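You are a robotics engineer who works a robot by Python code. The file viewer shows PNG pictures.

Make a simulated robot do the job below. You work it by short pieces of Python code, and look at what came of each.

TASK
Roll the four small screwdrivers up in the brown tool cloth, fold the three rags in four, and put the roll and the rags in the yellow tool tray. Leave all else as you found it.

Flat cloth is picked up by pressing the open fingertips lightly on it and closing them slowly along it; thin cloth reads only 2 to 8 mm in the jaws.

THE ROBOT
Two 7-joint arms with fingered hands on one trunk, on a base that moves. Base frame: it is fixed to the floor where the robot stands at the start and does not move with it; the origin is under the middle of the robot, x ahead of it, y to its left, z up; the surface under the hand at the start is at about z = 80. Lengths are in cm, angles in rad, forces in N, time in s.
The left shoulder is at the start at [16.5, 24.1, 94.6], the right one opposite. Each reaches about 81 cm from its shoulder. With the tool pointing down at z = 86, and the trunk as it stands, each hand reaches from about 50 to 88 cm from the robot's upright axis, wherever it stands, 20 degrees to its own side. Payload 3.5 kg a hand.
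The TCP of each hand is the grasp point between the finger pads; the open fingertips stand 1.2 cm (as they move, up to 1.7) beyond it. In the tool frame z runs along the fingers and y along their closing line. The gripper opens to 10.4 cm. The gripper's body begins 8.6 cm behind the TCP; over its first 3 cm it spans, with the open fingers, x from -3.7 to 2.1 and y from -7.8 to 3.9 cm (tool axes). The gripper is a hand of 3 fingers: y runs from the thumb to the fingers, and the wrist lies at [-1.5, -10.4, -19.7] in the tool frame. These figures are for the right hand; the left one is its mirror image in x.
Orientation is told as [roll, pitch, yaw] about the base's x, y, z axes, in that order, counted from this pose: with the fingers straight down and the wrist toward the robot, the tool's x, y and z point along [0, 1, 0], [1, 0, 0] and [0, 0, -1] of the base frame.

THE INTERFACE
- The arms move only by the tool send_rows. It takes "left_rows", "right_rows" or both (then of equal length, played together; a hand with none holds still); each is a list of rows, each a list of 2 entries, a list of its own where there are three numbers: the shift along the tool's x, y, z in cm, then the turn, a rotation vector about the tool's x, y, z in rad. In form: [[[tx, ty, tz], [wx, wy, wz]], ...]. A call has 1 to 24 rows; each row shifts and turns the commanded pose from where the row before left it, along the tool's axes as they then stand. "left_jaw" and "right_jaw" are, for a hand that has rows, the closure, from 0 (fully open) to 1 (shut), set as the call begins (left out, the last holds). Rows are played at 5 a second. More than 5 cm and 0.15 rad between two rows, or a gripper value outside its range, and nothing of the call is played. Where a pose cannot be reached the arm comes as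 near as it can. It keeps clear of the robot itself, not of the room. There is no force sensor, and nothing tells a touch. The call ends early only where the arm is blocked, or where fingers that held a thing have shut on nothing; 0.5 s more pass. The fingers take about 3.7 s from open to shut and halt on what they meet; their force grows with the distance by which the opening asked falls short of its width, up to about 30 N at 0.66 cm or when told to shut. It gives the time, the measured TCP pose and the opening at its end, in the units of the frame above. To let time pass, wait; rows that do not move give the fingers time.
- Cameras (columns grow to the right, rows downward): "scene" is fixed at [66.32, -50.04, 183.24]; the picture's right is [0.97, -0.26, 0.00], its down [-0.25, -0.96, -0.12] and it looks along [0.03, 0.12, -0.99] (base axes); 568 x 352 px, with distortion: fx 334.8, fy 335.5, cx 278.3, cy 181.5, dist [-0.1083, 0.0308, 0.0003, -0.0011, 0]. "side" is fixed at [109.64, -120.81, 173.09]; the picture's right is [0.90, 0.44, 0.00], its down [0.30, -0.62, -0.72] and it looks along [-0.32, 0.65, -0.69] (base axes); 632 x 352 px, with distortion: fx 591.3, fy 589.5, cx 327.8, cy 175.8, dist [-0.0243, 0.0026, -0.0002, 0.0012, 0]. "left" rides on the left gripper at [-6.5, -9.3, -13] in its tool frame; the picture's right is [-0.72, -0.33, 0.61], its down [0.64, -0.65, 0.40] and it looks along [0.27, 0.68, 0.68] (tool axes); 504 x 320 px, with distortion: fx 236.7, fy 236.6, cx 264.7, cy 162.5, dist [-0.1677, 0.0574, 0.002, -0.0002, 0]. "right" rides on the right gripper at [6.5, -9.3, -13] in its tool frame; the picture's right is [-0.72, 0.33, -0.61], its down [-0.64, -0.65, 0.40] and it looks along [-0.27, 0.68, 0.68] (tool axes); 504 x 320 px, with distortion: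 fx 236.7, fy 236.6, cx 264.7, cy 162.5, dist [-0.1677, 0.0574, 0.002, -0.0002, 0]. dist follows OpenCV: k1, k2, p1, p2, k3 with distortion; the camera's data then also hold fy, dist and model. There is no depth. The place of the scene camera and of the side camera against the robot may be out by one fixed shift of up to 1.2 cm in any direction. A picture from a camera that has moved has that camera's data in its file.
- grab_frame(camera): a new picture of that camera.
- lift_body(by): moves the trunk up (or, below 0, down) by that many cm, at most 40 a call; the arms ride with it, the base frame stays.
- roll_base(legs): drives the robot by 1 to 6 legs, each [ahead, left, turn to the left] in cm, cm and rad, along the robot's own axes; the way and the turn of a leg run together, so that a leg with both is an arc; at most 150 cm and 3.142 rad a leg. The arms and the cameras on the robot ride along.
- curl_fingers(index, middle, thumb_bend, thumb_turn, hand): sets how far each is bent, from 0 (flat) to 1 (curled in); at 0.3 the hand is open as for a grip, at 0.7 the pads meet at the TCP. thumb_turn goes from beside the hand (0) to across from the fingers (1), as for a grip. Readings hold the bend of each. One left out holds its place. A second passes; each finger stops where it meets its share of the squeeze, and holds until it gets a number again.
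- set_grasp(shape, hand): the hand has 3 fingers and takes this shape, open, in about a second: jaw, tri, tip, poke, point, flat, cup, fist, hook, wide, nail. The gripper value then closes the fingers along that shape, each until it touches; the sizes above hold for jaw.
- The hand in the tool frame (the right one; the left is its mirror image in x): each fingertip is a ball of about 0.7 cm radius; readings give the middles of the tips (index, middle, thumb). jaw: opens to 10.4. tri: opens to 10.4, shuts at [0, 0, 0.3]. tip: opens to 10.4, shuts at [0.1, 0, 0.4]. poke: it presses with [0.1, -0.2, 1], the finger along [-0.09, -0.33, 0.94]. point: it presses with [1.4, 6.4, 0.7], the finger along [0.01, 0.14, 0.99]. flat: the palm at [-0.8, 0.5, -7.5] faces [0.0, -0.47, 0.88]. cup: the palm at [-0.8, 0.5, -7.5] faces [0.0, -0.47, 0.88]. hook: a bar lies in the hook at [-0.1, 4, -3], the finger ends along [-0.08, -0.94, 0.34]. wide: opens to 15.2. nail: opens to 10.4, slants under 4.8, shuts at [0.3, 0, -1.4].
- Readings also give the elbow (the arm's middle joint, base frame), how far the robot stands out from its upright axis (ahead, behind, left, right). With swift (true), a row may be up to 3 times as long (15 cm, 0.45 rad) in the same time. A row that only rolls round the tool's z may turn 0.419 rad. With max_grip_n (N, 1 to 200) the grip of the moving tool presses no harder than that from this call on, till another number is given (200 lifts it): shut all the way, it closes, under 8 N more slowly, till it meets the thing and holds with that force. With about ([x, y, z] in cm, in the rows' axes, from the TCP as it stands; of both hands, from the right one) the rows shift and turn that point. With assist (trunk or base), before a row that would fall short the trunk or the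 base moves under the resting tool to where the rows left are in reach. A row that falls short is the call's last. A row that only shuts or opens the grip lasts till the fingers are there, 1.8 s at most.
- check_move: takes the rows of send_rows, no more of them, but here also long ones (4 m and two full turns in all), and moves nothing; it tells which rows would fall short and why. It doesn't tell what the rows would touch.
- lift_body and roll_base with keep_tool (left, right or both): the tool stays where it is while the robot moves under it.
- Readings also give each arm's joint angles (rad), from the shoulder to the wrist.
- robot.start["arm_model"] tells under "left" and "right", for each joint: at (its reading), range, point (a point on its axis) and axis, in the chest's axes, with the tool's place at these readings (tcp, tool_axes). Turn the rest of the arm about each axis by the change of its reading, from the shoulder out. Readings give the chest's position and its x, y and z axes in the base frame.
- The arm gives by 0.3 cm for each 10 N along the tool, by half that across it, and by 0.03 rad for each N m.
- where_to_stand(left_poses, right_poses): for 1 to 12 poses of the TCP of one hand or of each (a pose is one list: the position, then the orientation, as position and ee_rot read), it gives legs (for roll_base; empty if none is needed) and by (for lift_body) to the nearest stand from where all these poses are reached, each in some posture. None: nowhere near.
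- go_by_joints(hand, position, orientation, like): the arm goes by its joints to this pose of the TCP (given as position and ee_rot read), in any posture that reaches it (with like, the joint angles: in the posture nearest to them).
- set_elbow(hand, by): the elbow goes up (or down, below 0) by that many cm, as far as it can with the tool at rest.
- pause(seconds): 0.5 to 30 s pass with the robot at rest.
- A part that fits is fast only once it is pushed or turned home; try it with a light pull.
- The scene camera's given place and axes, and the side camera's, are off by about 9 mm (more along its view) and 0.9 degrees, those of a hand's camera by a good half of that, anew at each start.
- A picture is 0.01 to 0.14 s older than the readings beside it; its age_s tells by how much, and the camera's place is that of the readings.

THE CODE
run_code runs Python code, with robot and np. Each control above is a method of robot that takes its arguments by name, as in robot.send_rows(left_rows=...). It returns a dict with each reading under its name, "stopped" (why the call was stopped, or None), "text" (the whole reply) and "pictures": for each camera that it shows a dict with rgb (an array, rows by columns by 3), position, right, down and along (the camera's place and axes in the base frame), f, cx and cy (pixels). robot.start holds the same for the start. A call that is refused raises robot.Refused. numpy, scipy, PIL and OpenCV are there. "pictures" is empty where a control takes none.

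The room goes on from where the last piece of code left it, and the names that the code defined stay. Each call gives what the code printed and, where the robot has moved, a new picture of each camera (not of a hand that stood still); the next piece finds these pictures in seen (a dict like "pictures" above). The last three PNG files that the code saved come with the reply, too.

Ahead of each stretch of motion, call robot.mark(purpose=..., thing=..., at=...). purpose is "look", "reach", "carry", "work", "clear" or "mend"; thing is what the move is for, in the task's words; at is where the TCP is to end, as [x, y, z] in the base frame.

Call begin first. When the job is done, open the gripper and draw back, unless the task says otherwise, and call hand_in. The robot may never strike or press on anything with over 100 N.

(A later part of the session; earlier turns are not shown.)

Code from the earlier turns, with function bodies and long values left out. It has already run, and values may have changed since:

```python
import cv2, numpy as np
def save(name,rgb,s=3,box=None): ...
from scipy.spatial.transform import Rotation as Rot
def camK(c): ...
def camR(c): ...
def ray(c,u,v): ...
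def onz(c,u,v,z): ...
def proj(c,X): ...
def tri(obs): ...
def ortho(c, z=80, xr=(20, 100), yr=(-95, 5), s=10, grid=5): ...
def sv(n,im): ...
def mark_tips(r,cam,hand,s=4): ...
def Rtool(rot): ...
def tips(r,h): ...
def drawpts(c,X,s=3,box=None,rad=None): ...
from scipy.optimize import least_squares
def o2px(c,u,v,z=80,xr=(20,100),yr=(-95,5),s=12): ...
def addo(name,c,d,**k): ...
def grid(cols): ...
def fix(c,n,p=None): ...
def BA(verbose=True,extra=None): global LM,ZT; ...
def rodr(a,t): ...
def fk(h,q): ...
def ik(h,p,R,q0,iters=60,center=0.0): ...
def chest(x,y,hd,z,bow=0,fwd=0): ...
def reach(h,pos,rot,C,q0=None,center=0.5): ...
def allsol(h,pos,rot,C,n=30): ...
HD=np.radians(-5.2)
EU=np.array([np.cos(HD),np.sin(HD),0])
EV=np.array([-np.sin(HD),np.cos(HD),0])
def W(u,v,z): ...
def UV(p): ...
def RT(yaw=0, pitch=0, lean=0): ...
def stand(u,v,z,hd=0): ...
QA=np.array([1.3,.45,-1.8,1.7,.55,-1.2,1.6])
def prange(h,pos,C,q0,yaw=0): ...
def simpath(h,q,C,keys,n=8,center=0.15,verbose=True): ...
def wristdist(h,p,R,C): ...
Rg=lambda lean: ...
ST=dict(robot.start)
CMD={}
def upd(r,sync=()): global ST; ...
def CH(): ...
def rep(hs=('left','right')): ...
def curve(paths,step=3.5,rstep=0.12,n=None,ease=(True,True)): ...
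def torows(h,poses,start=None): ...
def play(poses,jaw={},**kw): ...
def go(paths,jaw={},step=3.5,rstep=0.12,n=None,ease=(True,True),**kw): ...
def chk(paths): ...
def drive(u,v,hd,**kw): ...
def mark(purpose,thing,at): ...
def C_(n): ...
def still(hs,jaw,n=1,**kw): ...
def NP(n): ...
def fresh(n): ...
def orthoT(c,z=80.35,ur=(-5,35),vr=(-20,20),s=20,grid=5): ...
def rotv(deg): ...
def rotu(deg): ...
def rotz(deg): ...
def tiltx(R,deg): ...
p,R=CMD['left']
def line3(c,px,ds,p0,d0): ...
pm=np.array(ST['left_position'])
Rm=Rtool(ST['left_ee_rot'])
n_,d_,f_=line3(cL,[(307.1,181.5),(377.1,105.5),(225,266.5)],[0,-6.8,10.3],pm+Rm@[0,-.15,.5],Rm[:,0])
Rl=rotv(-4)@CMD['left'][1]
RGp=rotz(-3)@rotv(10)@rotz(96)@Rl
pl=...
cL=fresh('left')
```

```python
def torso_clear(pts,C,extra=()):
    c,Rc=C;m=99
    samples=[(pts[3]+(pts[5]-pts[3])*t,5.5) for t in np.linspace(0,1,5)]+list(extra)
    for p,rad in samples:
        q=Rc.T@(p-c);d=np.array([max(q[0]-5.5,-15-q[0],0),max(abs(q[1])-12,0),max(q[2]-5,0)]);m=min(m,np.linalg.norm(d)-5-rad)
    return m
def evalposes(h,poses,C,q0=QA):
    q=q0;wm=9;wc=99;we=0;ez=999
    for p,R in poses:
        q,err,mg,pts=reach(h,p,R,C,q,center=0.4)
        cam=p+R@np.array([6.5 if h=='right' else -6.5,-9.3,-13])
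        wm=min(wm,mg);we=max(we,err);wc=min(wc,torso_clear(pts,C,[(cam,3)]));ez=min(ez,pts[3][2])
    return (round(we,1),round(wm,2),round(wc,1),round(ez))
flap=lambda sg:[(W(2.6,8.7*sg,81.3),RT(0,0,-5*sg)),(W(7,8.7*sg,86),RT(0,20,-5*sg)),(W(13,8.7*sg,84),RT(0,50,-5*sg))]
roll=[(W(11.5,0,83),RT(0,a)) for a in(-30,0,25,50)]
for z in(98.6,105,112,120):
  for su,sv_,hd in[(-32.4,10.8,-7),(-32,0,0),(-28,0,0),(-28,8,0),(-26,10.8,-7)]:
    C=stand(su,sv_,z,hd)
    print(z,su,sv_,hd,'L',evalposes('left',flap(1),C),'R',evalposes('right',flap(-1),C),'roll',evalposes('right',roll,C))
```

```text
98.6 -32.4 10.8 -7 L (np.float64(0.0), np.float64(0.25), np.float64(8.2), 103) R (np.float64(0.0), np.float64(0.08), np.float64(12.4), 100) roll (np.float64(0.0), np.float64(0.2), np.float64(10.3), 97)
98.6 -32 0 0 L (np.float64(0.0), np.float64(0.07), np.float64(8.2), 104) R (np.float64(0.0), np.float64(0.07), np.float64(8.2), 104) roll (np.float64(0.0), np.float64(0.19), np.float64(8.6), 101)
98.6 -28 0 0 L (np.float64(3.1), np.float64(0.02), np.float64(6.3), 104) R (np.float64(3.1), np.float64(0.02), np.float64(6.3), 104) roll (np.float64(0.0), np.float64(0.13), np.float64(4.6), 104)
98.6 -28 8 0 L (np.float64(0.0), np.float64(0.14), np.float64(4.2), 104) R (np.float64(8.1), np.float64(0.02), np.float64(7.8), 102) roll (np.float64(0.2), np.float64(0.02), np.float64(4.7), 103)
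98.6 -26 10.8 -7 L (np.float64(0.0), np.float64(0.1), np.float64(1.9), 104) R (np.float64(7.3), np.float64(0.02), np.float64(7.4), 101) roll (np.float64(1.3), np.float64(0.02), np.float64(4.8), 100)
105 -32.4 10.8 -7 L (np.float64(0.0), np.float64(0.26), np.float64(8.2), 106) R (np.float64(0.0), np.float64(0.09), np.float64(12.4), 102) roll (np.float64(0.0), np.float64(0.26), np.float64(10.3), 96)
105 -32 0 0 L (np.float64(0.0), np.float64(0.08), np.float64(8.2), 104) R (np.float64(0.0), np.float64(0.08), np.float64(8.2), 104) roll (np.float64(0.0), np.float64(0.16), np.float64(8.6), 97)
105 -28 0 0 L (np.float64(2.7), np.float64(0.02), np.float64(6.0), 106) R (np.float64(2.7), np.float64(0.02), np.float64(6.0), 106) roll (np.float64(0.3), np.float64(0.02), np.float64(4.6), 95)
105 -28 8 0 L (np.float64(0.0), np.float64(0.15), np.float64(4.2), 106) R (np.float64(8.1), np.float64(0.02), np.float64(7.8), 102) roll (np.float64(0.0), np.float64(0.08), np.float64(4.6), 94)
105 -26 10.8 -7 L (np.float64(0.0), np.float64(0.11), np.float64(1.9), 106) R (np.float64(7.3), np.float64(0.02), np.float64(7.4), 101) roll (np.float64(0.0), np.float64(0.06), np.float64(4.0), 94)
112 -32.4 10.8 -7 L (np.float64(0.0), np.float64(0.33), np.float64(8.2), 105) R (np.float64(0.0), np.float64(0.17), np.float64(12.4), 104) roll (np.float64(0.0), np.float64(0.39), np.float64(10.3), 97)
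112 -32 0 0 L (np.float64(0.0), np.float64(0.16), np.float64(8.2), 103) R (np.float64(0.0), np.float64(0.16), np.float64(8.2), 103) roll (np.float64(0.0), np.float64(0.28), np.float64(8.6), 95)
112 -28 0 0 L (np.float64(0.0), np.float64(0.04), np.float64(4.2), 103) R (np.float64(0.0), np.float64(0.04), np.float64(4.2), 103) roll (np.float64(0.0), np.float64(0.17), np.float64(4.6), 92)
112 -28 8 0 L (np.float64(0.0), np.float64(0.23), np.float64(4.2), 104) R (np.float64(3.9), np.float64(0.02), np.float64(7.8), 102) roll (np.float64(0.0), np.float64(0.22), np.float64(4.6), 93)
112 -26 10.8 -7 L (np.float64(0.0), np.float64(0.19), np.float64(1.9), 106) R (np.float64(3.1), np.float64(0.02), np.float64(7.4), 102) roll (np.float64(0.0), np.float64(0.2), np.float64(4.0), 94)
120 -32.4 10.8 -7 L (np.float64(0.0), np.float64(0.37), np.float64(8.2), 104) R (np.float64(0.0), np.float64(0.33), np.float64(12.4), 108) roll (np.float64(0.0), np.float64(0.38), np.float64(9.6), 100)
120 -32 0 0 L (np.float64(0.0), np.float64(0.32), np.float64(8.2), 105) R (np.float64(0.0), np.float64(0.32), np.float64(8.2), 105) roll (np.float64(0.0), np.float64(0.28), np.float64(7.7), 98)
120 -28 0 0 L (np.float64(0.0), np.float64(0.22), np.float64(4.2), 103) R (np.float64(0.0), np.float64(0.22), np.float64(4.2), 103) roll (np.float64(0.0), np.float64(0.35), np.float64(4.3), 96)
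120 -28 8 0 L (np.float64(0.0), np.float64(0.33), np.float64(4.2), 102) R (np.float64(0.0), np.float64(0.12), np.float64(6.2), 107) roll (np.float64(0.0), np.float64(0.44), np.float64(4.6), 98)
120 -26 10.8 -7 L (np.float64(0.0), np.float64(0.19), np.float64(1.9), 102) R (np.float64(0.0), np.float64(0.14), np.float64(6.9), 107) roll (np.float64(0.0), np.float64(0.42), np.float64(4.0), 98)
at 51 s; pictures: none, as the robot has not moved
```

```python
p,R=CMD['left']
play({'left':[(p+[0,0,-.15],R),(p+[0,0,-.22],R)]})
mark('clear','green screwdriver',W(10,9,88))
p,R=CMD['left']
play({'left':[(p+[0,0,.02],R),(p+[0,0,.1],R),(p+[0,0,.35],R)]},{'left':0.72})
go({'left':[(W(10.5,2,86),R),(W(9.5,9,88),RT(0,8,-5))]},step=3)
mark('reach','brown tool cloth',W(9.5,9,88))
r=robot.lift_body(by=21,keep_tool='left');upd(r,('left','right'));rep()
cS=fresh('scene');cD=fresh('side');cL=fresh('left')
sv('a.png',np.hstack([orthoT(cS,81,(-3,29),(-14,14)),orthoT(cD,81,(-3,29),(-14,14))]));save('b.png',cL['rgb'],3)
```

```text
t 58.8 stopped: None base [5.05, -21.8, -0.213] chest [10.78, -23.11, 116.45]
  left uvz [ 9.5   9.   87.94] err [0. 0. 0.] rot err 0.000 w 3.02 elbow [47.7, 0.3, 120.8] q [ 1.94  0.3  -2.04  2.15  0.99 -1.29  2.16]
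     tips [[11.58, 8.34, 87.22], [11.6, 10.13, 87.3], [7.15, 9.0, 87.93]] tool [[-0.62, 2.16, 0.48], [1.16, 2.16, 0.24], [0.03, -2.33, 0.33]] bend [0.59, 0.6, 0.58, 1.0]
  right uvz [  7.13 -31.36 123.86] err [0. 0. 0.] rot err 0.000 w 10.38 elbow [4.2, -71.5, 133.6] q [ 0.21  2.14  0.48  1.81 -1.16  1.29 -2.66]
     tips [[12.91, -31.48, 123.55], [12.88, -33.2, 123.46], [1.24, -30.64, 123.62]] tool [[0.59, 5.75, 0.33], [-1.12, 5.93, 0.42], [0.0, -5.94, 0.22]] bend [0.3, 0.3, 0.3, 0.97]
at 59 s; pictures: scene, right, left, side, a.png, b.png
```

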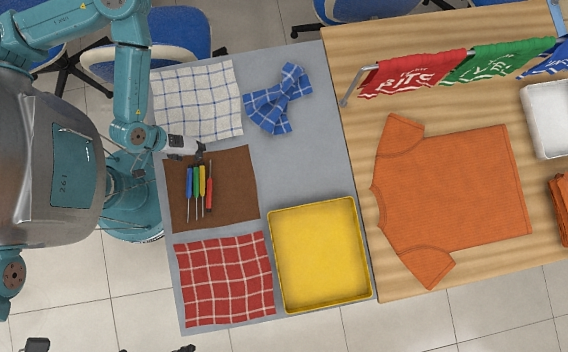

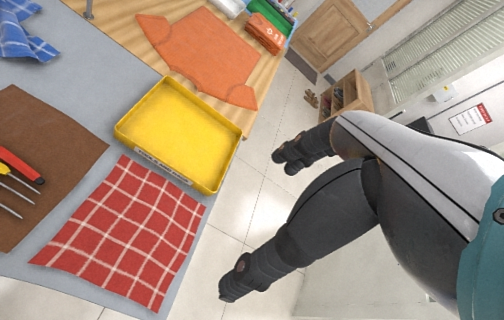

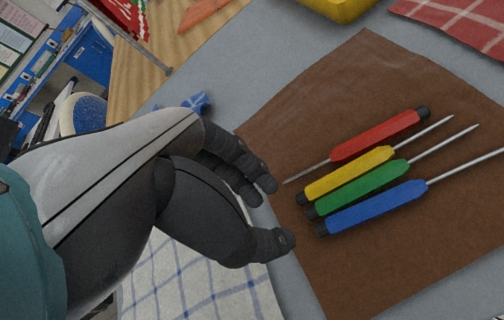

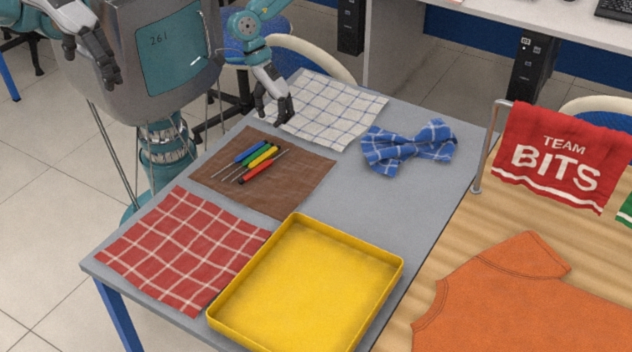

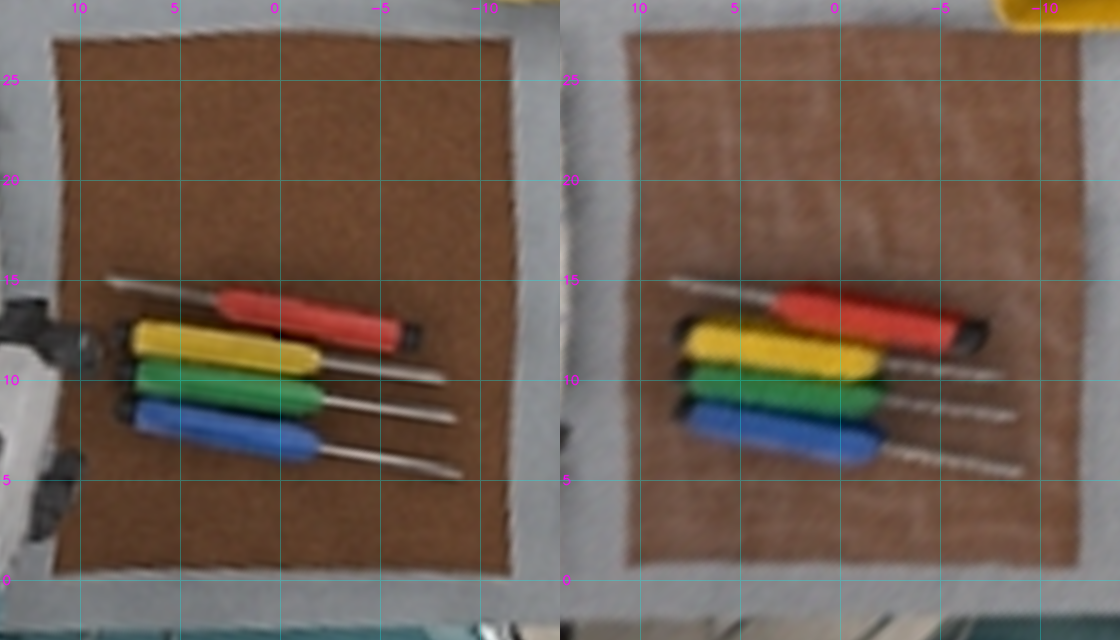

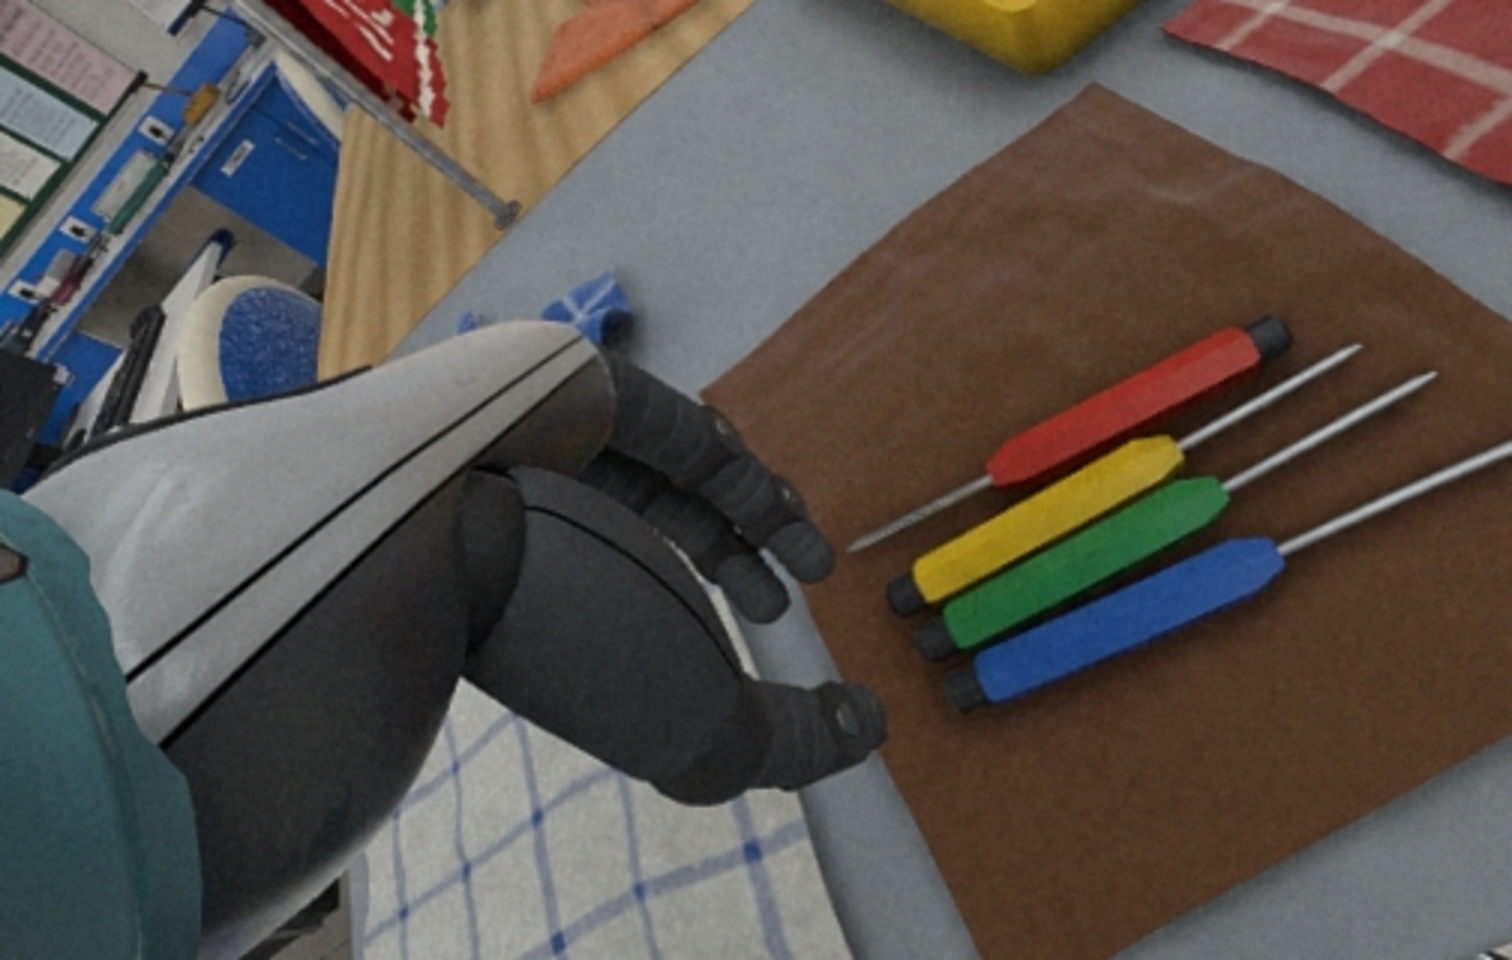

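```python
print(ST['chest axes'],ST['trunk travel left (down, up)'],ST['stands out'])
pT=W(3,-11,90);RTg=RT(0,0)
q,err,mg,pts=reach('right',pT,RTg,CH(),np.array(ST['left_joint angles']),center=0.3);print(q,err,mg,pts[3])
def eul(R): return Rot.from_matrix(R@np.array([[0,1,0],[1,0,0],[0,0,-1.]])).as_euler('xyz').tolist()
mark('reach','brown tool cloth',pT)
try:
    r=robot.go_by_joints(hand='right',position=pT.tolist(),orientation=eul(RTg),like=q.tolist());upd(r,('right',));rep()
except robot.Refused as e: print(e)
```

```text
[[0.9648, -0.2063, -0.163], [0.209, 0.9779, 0.0], [0.1594, -0.034, 0.9866]] [-25.8, 49.6] [52.0, 24.0, 38.0, 56.0]
[ 1.58  1.01 -1.74  2.49  0.62 -1.46  1.56] 4.856491655237917 0.020000000000000018 [ 20.42 -74.34 112.88]
it found no way there; nothing moved
at 59 s; pictures: scene, side
```

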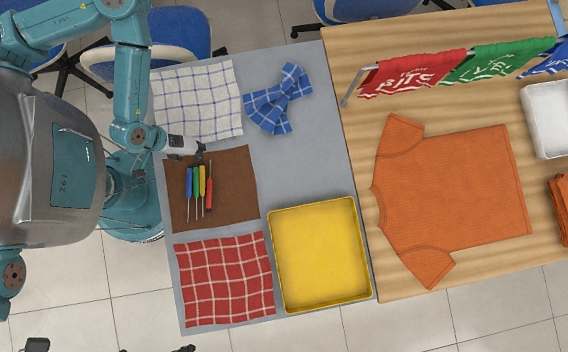

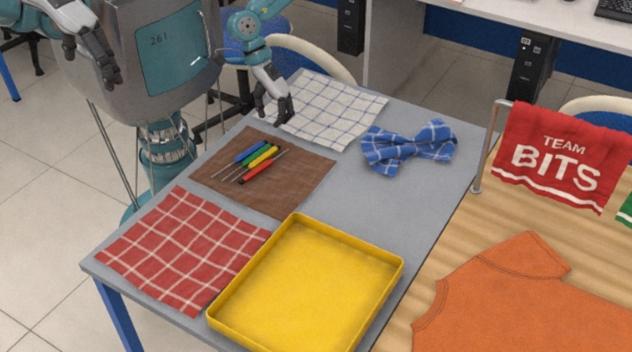

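```python
def stand(u,v,z,hd=0):
    p=W(u,v,0);bow=float(np.interp(z,[90.6,95.42,116.45,129.3],[0.48,0.42,0.16,0]));return chest(p[0],p[1],HD+np.radians(hd),z,bow,36.3*np.sin(bow))
def ev(h,poses,C,q0=QA): return tuple(float(a) for a in evalposes(h,poses,C,q0))
flap=lambda sg:[(W(2.6,9.5*sg,85),RT(0,0)),(W(2.6,9.5*sg,81.3),RT(0,0)),(W(7,9.5*sg,86),RT(0,20)),(W(17,9.5*sg,84),RT(0,45))]
roll=[(W(13,0,83),RT(0,a)) for a in(-30,0,25,50)]
for z in(116.45,121,126):
  for su,sv_,hd in[(-32.4,10.8,-7),(-35,10.8,-7),(-37,6,-3),(-36,0,0),(-38,0,0)]:
    C=stand(su,sv_,z,hd)
    print(z,su,sv_,hd,'L',ev('left',flap(1),C),'R',ev('right',flap(-1),C),'roll',ev('right',roll,C))
for o in allsol('right',W(3,-10,85),RT(0,0),CH(),40): print(*o)
print(ST['right_joint angles'])
```

```text
116.45 -32.4 10.8 -7 L (0.0, 0.2, 4.2, 108.0) R (1.6, 0.02, 8.6, 103.0) roll (0.0, 0.37, 9.2, 96.0)
116.45 -35 10.8 -7 L (0.0, 0.24, 6.7, 107.0) R (0.0, 0.07, 10.4, 104.0) roll (0.0, 0.45, 11.3, 97.0)
116.45 -37 6 -3 L (0.0, 0.24, 8.6, 106.0) R (0.0, 0.11, 10.1, 104.0) roll (0.0, 0.41, 12.1, 97.0)
116.45 -36 0 0 L (0.0, 0.13, 8.0, 104.0) R (0.0, 0.13, 8.0, 104.0) roll (0.0, 0.36, 11.2, 95.0)
116.45 -38 0 0 L (0.0, 0.19, 9.9, 104.0) R (0.0, 0.19, 9.9, 104.0) roll (0.0, 0.23, 12.6, 96.0)
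121 -32.4 10.8 -7 L (0.0, 0.2, 6.2, 105.0) R (0.0, 0.14, 10.0, 106.0) roll (0.0, 0.47, 9.9, 100.0)
121 -35 10.8 -7 L (0.0, 0.27, 8.7, 105.0) R (0.0, 0.23, 12.3, 106.0) roll (0.0, 0.31, 12.0, 101.0)
121 -37 6 -3 L (0.5, 0.27, 10.7, 105.0) R (0.3, 0.09, 12.1, 105.0) roll (0.7, 0.09, 12.6, 100.0)
121 -36 0 0 L (0.0, 0.27, 10.0, 104.0) R (0.0, 0.27, 10.0, 104.0) roll (0.6, 0.02, 11.0, 99.0)
121 -38 0 0 L (1.3, 0.33, 11.9, 105.0) R (1.3, 0.33, 12.0, 105.0) roll (2.5, 0.23, 12.3, 100.0)
126 -32.4 10.8 -7 L (0.1, 0.16, 7.6, 104.0) R (1.2, 0.34, 11.4, 109.0) roll (0.7, 0.02, 10.1, 104.0)
126 -35 10.8 -7 L (2.6, 0.31, 9.7, 105.0) R (3.5, 0.37, 13.8, 109.0) roll (3.1, 0.29, 11.9, 104.0)
126 -37 6 -3 L (4.2, 0.33, 11.1, 106.0) R (4.1, 0.37, 13.3, 108.0) roll (4.4, 0.27, 11.9, 104.0)
126 -36 0 0 L (3.0, 0.37, 10.8, 106.0) R (3.0, 0.37, 10.8, 106.0) roll (4.3, 0.22, 10.3, 103.0)
126 -38 0 0 L (4.8, 0.37, 12.5, 107.0) R (4.8, 0.37, 12.5, 107.0) roll (5.5, 0.08, 11.1, 104.0)
[0.209, 2.142, 0.483, 1.81, -1.155, 1.286, -2.66]
at 59 s; pictures: none, as the robot has not moved
```

```python
r=robot.lift_body(by=4.5,keep_tool='left');upd(r,('left','right'));print(ST['chest position'],ST['chest axes'])
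done=False
for pT,RTg in[(W(5,-12,88),RT(0,0)),(W(8,-14,90),RT(0,5)),(W(12,-18,92),RT(0,5)),(W(15,-25,96),RT(0,0))]:
    q,err,mg,pts=reach('right',pT,RTg,CH(),np.array(ST['left_joint angles']),center=0.3);print(q,err,mg,pts[3])
    mark('reach','brown tool cloth',pT)
    try:
        r=robot.go_by_joints(hand='right',position=pT.tolist(),orientation=eul(RTg),like=q.tolist());upd(r,('right',));done=True;break
    except robot.Refused as e: print(e)
rep()
```

```text
[9.46, -22.84, 120.92] [[0.9703, -0.2074, -0.1249], [0.209, 0.9779, 0.0], [0.1221, -0.0261, 0.9922]]
[ 1.5   0.96 -1.93  2.39  0.44 -1.26  1.58] 0.00251256887554325 0.12289397841199623 [ 20.03 -73.41 115.98]
t 65.1 stopped: None base [5.05, -21.8, -0.213] chest [9.44, -22.83, 120.89]
  left uvz [ 9.47  8.97 88.05] err [-0.02  0.    0.07] rot err 0.002 w 3.02 elbow [46.6, -0.3, 122.6] q [ 1.81  0.27 -2.12  2.05  0.89 -1.22  2.17]
     tips [[11.55, 8.31, 87.34], [11.56, 10.1, 87.42], [7.11, 8.98, 88.04]] tool [[-0.62, 2.16, 0.48], [1.16, 2.16, 0.24], [0.03, -2.33, 0.33]] bend [0.59, 0.6, 0.58, 1.0]
  right uvz [  4.97 -12.01  88.01] err [0. 0. 0.] rot err 0.000 w 10.38 elbow [19.4, -73.5, 114.9] q [ 1.44  0.97 -1.85  2.39  0.43 -1.28  1.55]
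     tips [[10.72, -11.44, 87.69], [10.9, -13.15, 87.6], [-0.97, -11.99, 87.78]] tool [[0.59, 5.75, 0.33], [-1.12, 5.93, 0.42], [0.0, -5.94, 0.22]] bend [0.3, 0.3, 0.3, 0.97]
at 65 s; pictures: scene, right, side
```

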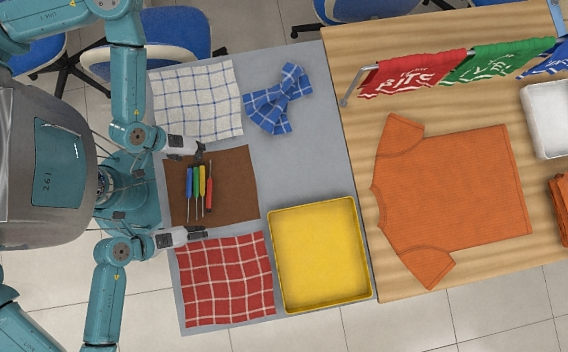

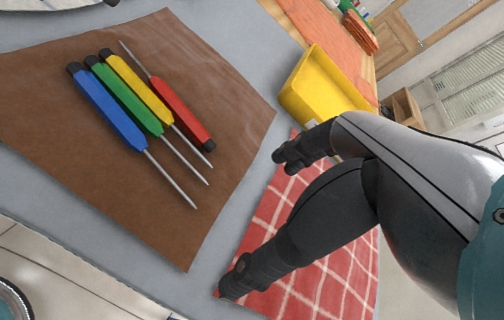

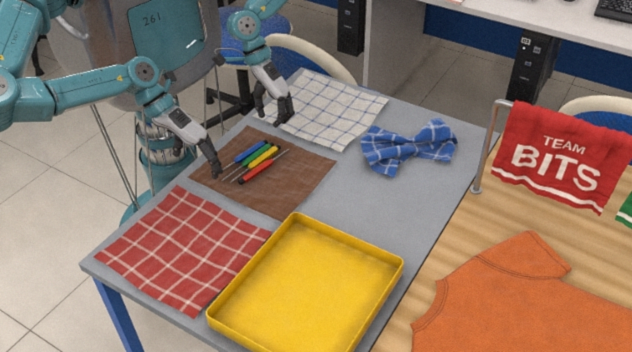

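```python
cR=fresh('right');cL=fresh('left')
sv('a.png',np.hstack([orthoT(cL,80.37,(-4,29),(-14,14),s=24),orthoT(cR,80.37,(-4,29),(-14,14),s=24)]));save('b.png',cR['rgb'],4,(0,0,300,300))
```

```text
at 65 s; pictures: a.png, b.png
```

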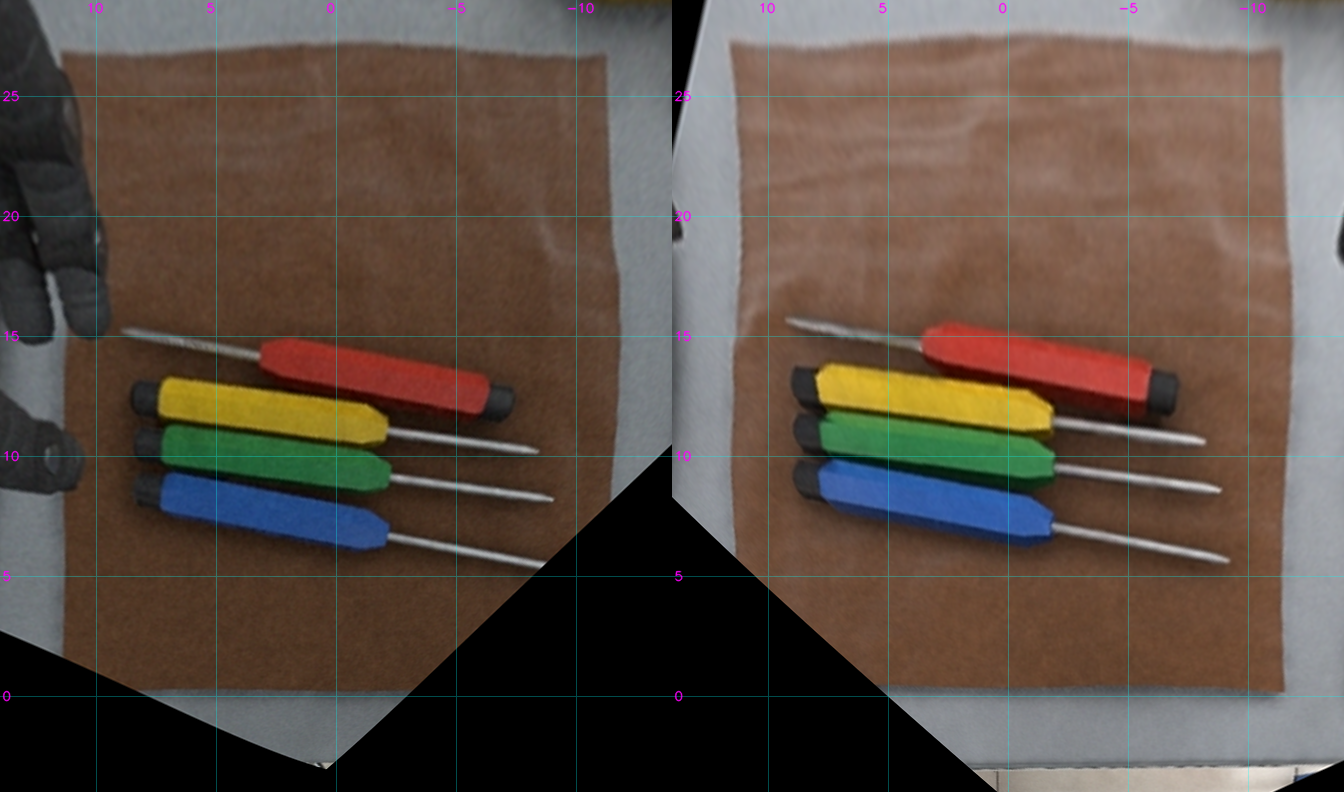

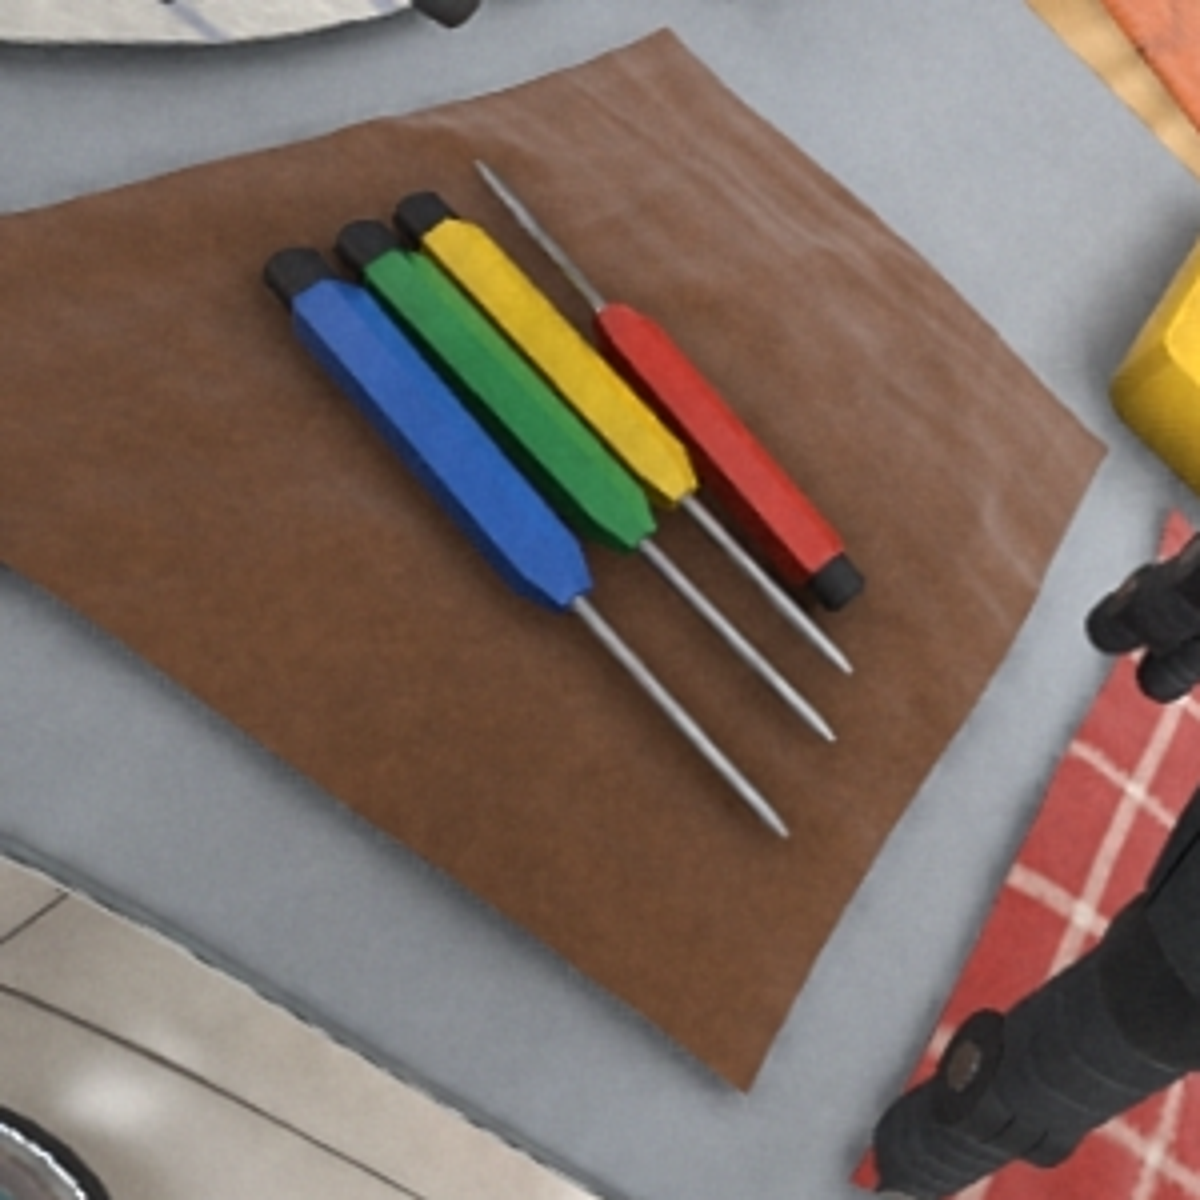

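```python
Rp=RT(0,-2)
pl=curve({'left':[(W(3.2,9.6,84.5),Rp),(W(2.68,9.6,81.35),Rp)],'right':[(W(2.8,-9.9,84.5),Rp),(W(2.62,-9.8,81.35),Rp)]},n=15)
r=chk(pl)
if 'every row' in r['text']:
    mark('reach','brown tool cloth',W(2.65,-9.8,81.35));play(pl,{'left':0.77,'right':0.77});rep()
    cR=fresh('right');cL=fresh('left');sv('a.png',np.hstack([cv2.resize(cL['rgb'][100:320,180:420],None,fx=3,fy=3,interpolation=cv2.INTER_CUBIC),cv2.resize(cR['rgb'][100:320,110:350],None,fx=3,fy=3,interpolation=cv2.INTER_CUBIC)]))
```

```text
every row is in reach
left fingertips at the last pose, as now bent (base frame): [[42.0, -27.0, 81.1], [42.1, -25.3, 81.2], [37.6, -25.9, 81.0]]
right fingertips at the last pose, as now bent (base frame): [[43.9, -45.4, 81.2], [43.8, -47.1, 81.1], [32.2, -45.0, 81.0]]
t 68.4 stopped: None base [5.05, -21.8, -0.213] chest [9.44, -22.83, 120.92]
  left uvz [ 2.73  9.63 81.44] err [0.05 0.02 0.09] rot err 0.004 w 2.41 elbow [45.0, -3.4, 111.4] q [ 1.44  0.16 -2.12  2.12  0.49 -1.68  2.31]
     tips [[4.68, 9.08, 81.05], [4.68, 10.72, 81.14], [0.76, 9.63, 81.09]] tool [[-0.55, 1.93, 0.46], [1.09, 1.94, 0.37], [0.01, -1.98, 0.28]] bend [0.61, 0.61, 0.6, 1.0]
  right uvz [ 2.63 -9.77 81.4 ] err [0.01 0.03 0.05] rot err 0.007 w 2.35 elbow [20.2, -71.6, 110.1] q [ 1.23  0.87 -1.93  2.32  0.13 -1.3   1.68]
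     tips [[4.5, -9.14, 81.09], [4.46, -10.86, 81.1], [0.65, -9.77, 81.02]] tool [[0.62, 1.87, 0.37], [-1.1, 1.82, 0.36], [0.01, -1.99, 0.32]] bend [0.61, 0.61, 0.61, 1.0]
at 68 s; pictures: scene, right, left, side, a.png
```

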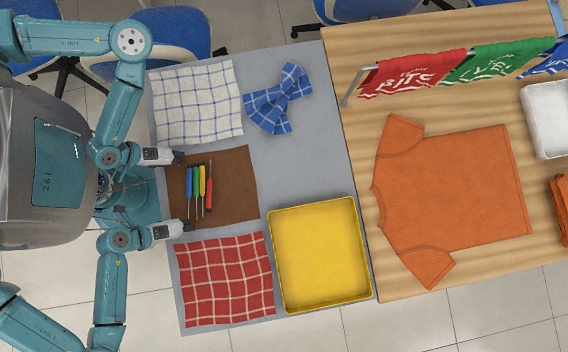

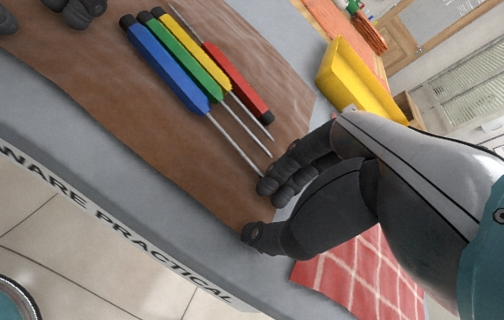

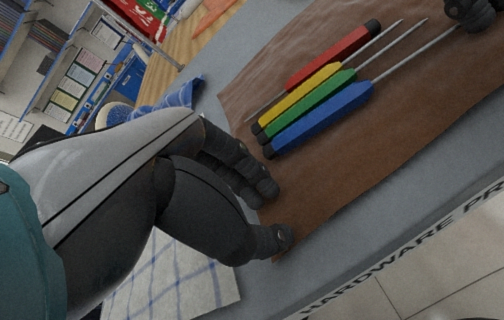

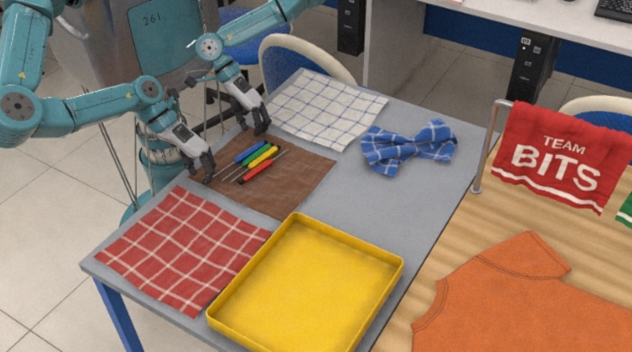

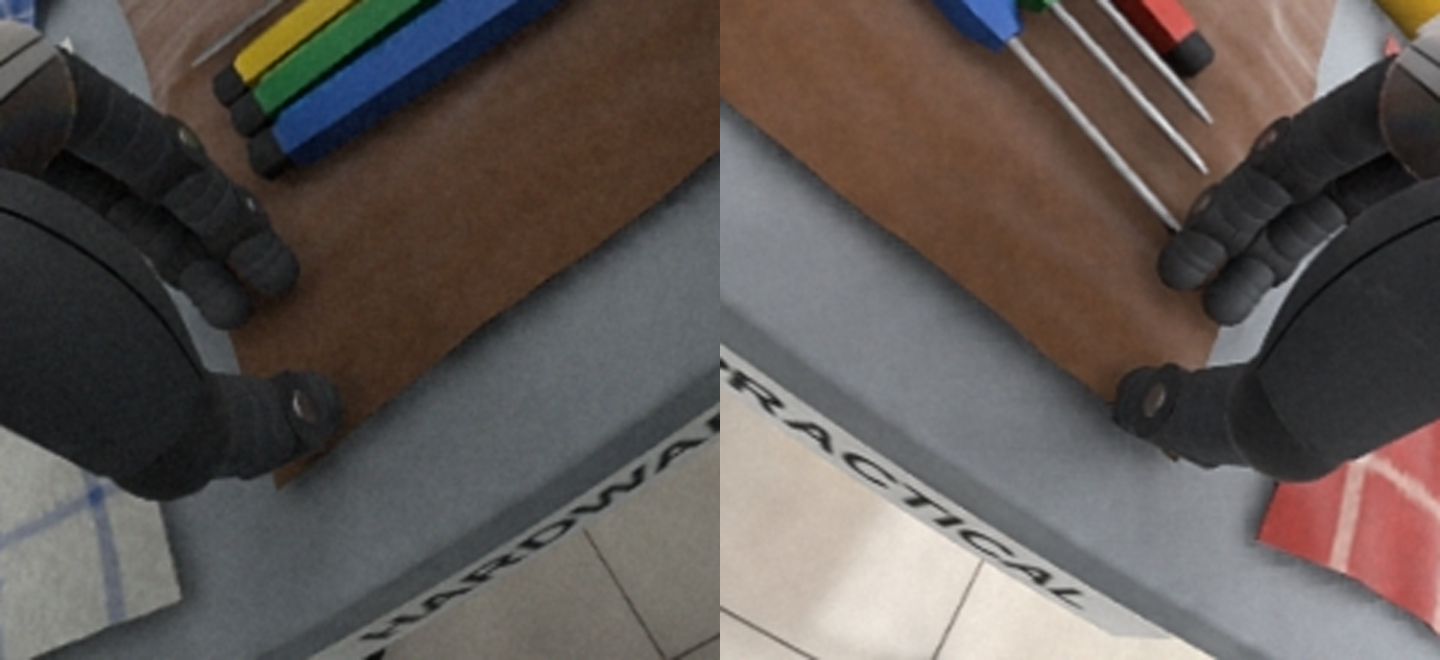

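```python
HS=('left','right')
def duo(cL,cR,s=3): return np.hstack([cv2.resize(cL['rgb'][60:320,180:440],None,fx=s,fy=s,interpolation=cv2.INTER_CUBIC),cv2.resize(cR['rgb'][60:320,90:350],None,fx=s,fy=s,interpolation=cv2.INTER_CUBIC)])
mark('work','brown tool cloth',W(3.6,-9.8,81.2))
play({h:[(CMD[h][0]+[0,0,-.13],CMD[h][1])] for h in HS})
print([ST[h+'_position'][2]-CMD[h][0][2] for h in HS])
play({h:[(CMD[h][0]+EU*d,CMD[h][1]) for d in(.25,.5,.75,.95,1.0,1.0)] for h in HS},{'left':1,'right':1},max_grip_n=15);rep()
cR=fresh('right');cL=fresh('left');sv('a.png',duo(cL,cR))
```

```text
[np.float64(0.060000000000002274), np.float64(0.14999999999999147)]
t 70.7 stopped: None base [5.05, -21.8, -0.213] chest [9.39, -22.81, 120.98]
  left uvz [ 3.64  9.63 81.32] err [-0.03  0.03  0.1 ] rot err 0.006 w 0.0 elbow [44.8, -2.2, 110.5] q [ 1.4   0.2  -2.08  2.09  0.46 -1.68  2.24]
     tips [[3.85, 9.1, 80.9], [3.76, 10.74, 80.92], [2.99, 9.65, 81.0]] tool [[-0.53, 0.19, 0.43], [1.11, 0.11, 0.4], [0.02, -0.66, 0.3]] bend [0.7, 0.71, 0.7, 1.0]
  right uvz [ 3.59 -9.73 81.4 ] err [-0.03  0.08  0.18] rot err 0.007 w 0.0 elbow [20.5, -71.4, 110.3] q [ 1.24  0.86 -1.92  2.29  0.16 -1.28  1.67]
     tips [[3.95, -8.99, 81.04], [3.85, -10.85, 81.01], [2.82, -9.85, 81.03]] tool [[0.73, 0.36, 0.37], [-1.13, 0.24, 0.4], [-0.12, -0.78, 0.35]] bend [0.7, 0.71, 0.7, 1.0]
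at 71 s; pictures: scene, right, left, side, a.png
```

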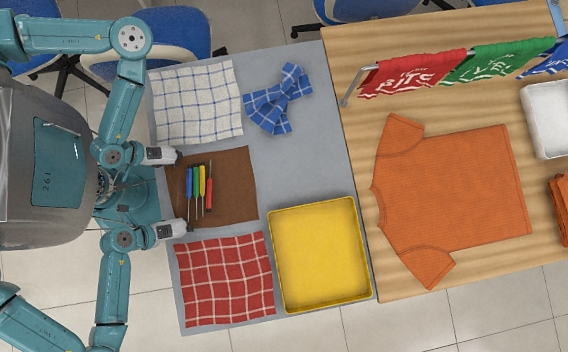

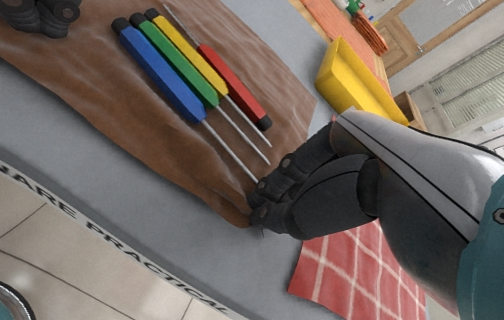

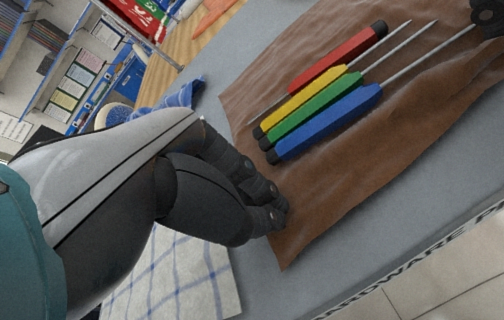

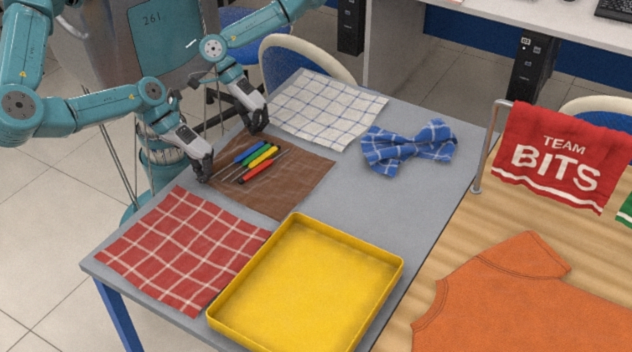

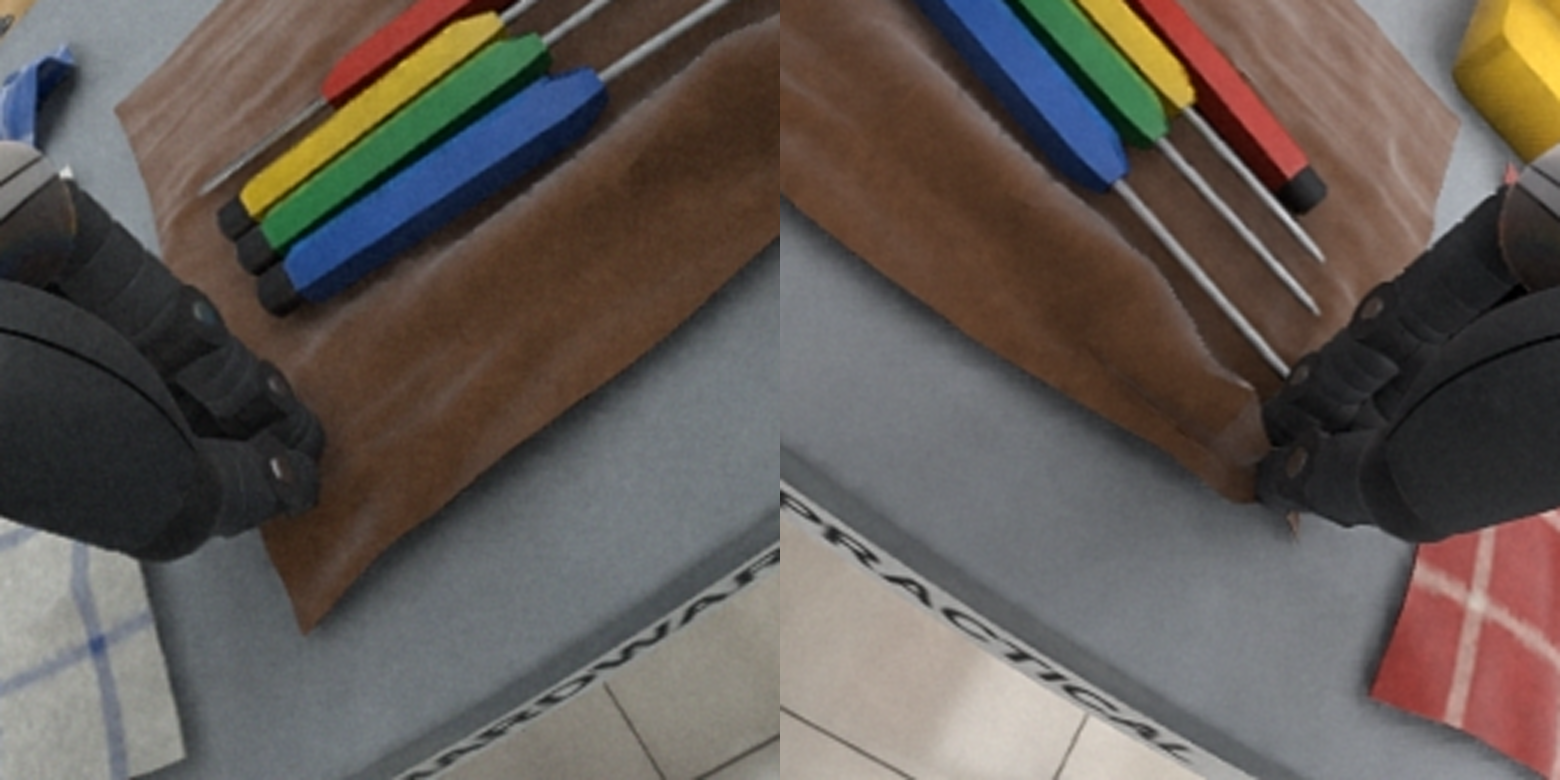

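```python
sv('a.png',np.hstack([orthoT(cL,80.37,(-4,20),(-14,14),s=26),orthoT(cR,80.37,(-4,20),(-14,14),s=26)]));save('b.png',cR['rgb'],7,(170,130,330,260))
```

```text
at 71 s; pictures: a.png, b.png
```

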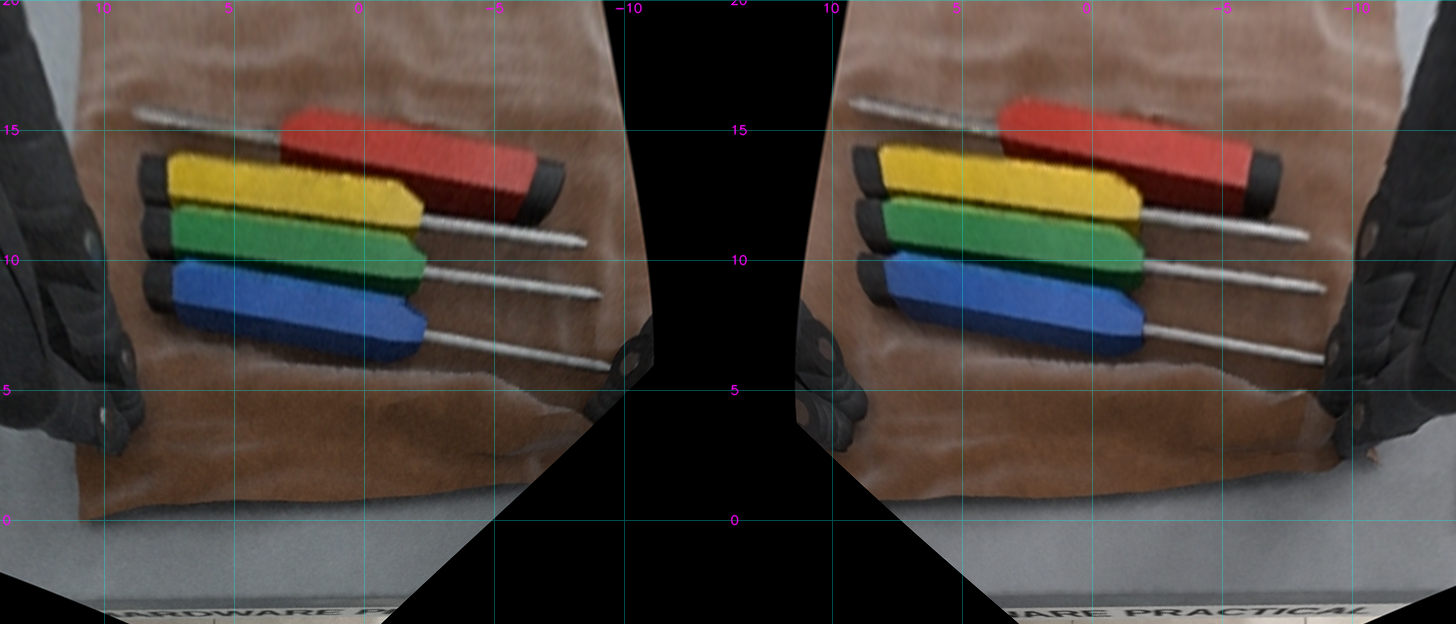

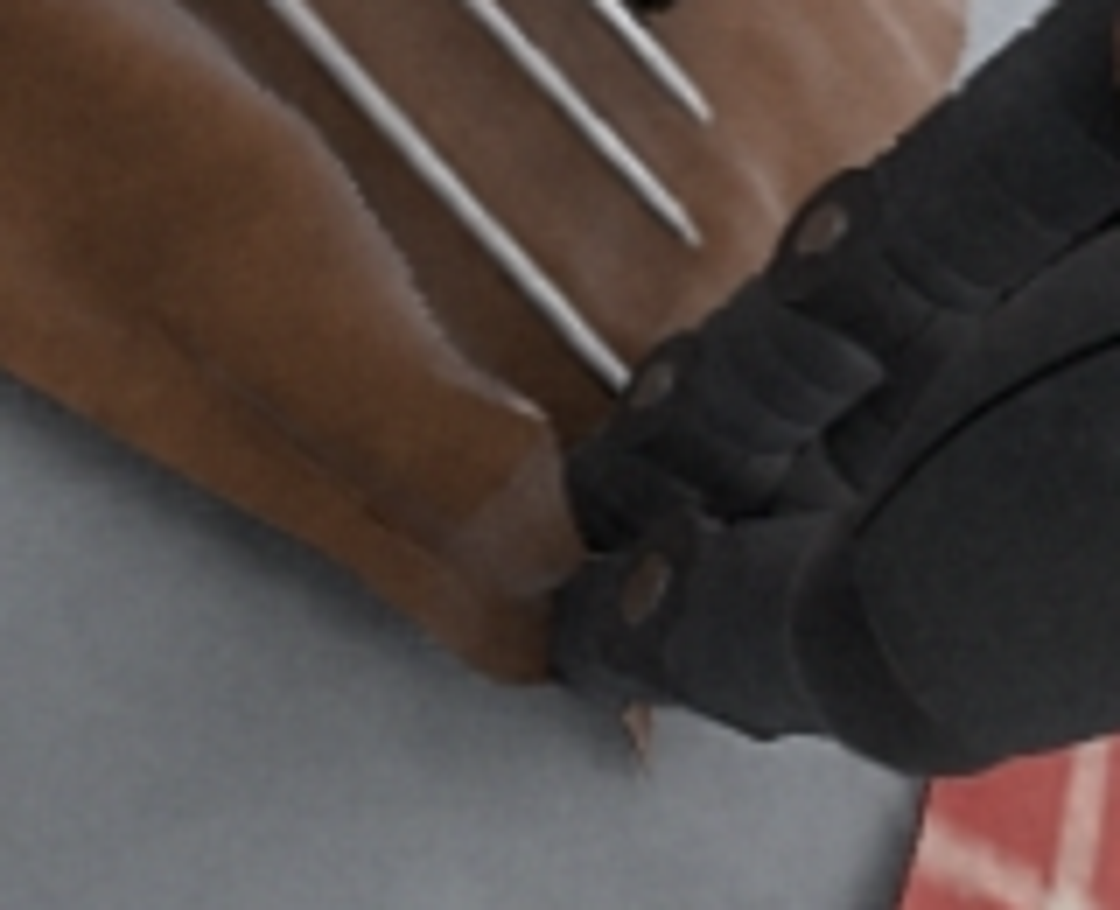

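```python
mark('mend','brown tool cloth',W(3.7,9.3,81.05))
Rq=RT(0,-4)
play({'left':[(W(3.66,9.6,81.9),Rp),(W(3.4,9.5,82.2),Rq)]})
play({'left':[(W(3.1,9.4,82.2),Rq),(W(2.9,9.3,82.2),Rq),(W(2.85,9.3,82.1),Rq),(W(2.85,9.3,81.9),Rq),(W(2.85,9.3,81.6),Rq),(W(2.85,9.3,81.3),Rq),(W(2.85,9.3,81.07),Rq)]},{'left':0.73});rep(['left'])
play({'left':[(CMD['left'][0]+EU*d,Rq) for d in(.2,.45,.7,.9,1.0,1.0)]},{'left':1},max_grip_n=15);rep(['left'])
cR=fresh('right');cL=fresh('left');sv('a.png',duo(cL,cR))
```

```text
t 73.7 stopped: None base [5.05, -21.8, -0.213] chest [9.38, -22.81, 120.99]
  left uvz [ 2.78  9.28 81.34] err [-0.07 -0.01  0.27] rot err 0.007 w 2.78 elbow [44.4, -3.0, 109.8] q [ 1.37  0.17 -2.08  2.1   0.43 -1.73  2.26]
     tips [[4.96, 8.77, 81.11], [4.87, 10.41, 81.09], [0.63, 9.32, 80.89]] tool [[-0.51, 2.16, 0.37], [1.13, 2.07, 0.38], [0.04, -2.17, 0.31]] bend [0.59, 0.59, 0.59, 1.0]
t 75.3 stopped: None base [5.05, -21.8, -0.213] chest [9.38, -22.82, 120.98]
  left uvz [ 3.79  9.27 81.34] err [-0.07 -0.02  0.27] rot err 0.008 w 0.0 elbow [44.6, -2.6, 110.1] q [ 1.38  0.19 -2.08  2.08  0.43 -1.71  2.24]
     tips [[4.09, 8.65, 81.07], [4.01, 10.36, 80.92], [2.93, 9.22, 80.93]] tool [[-0.62, 0.29, 0.29], [1.09, 0.2, 0.43], [-0.05, -0.88, 0.36]] bend [0.7, 0.71, 0.7, 1.0]
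at 75 s; pictures: scene, left, side, a.png
```

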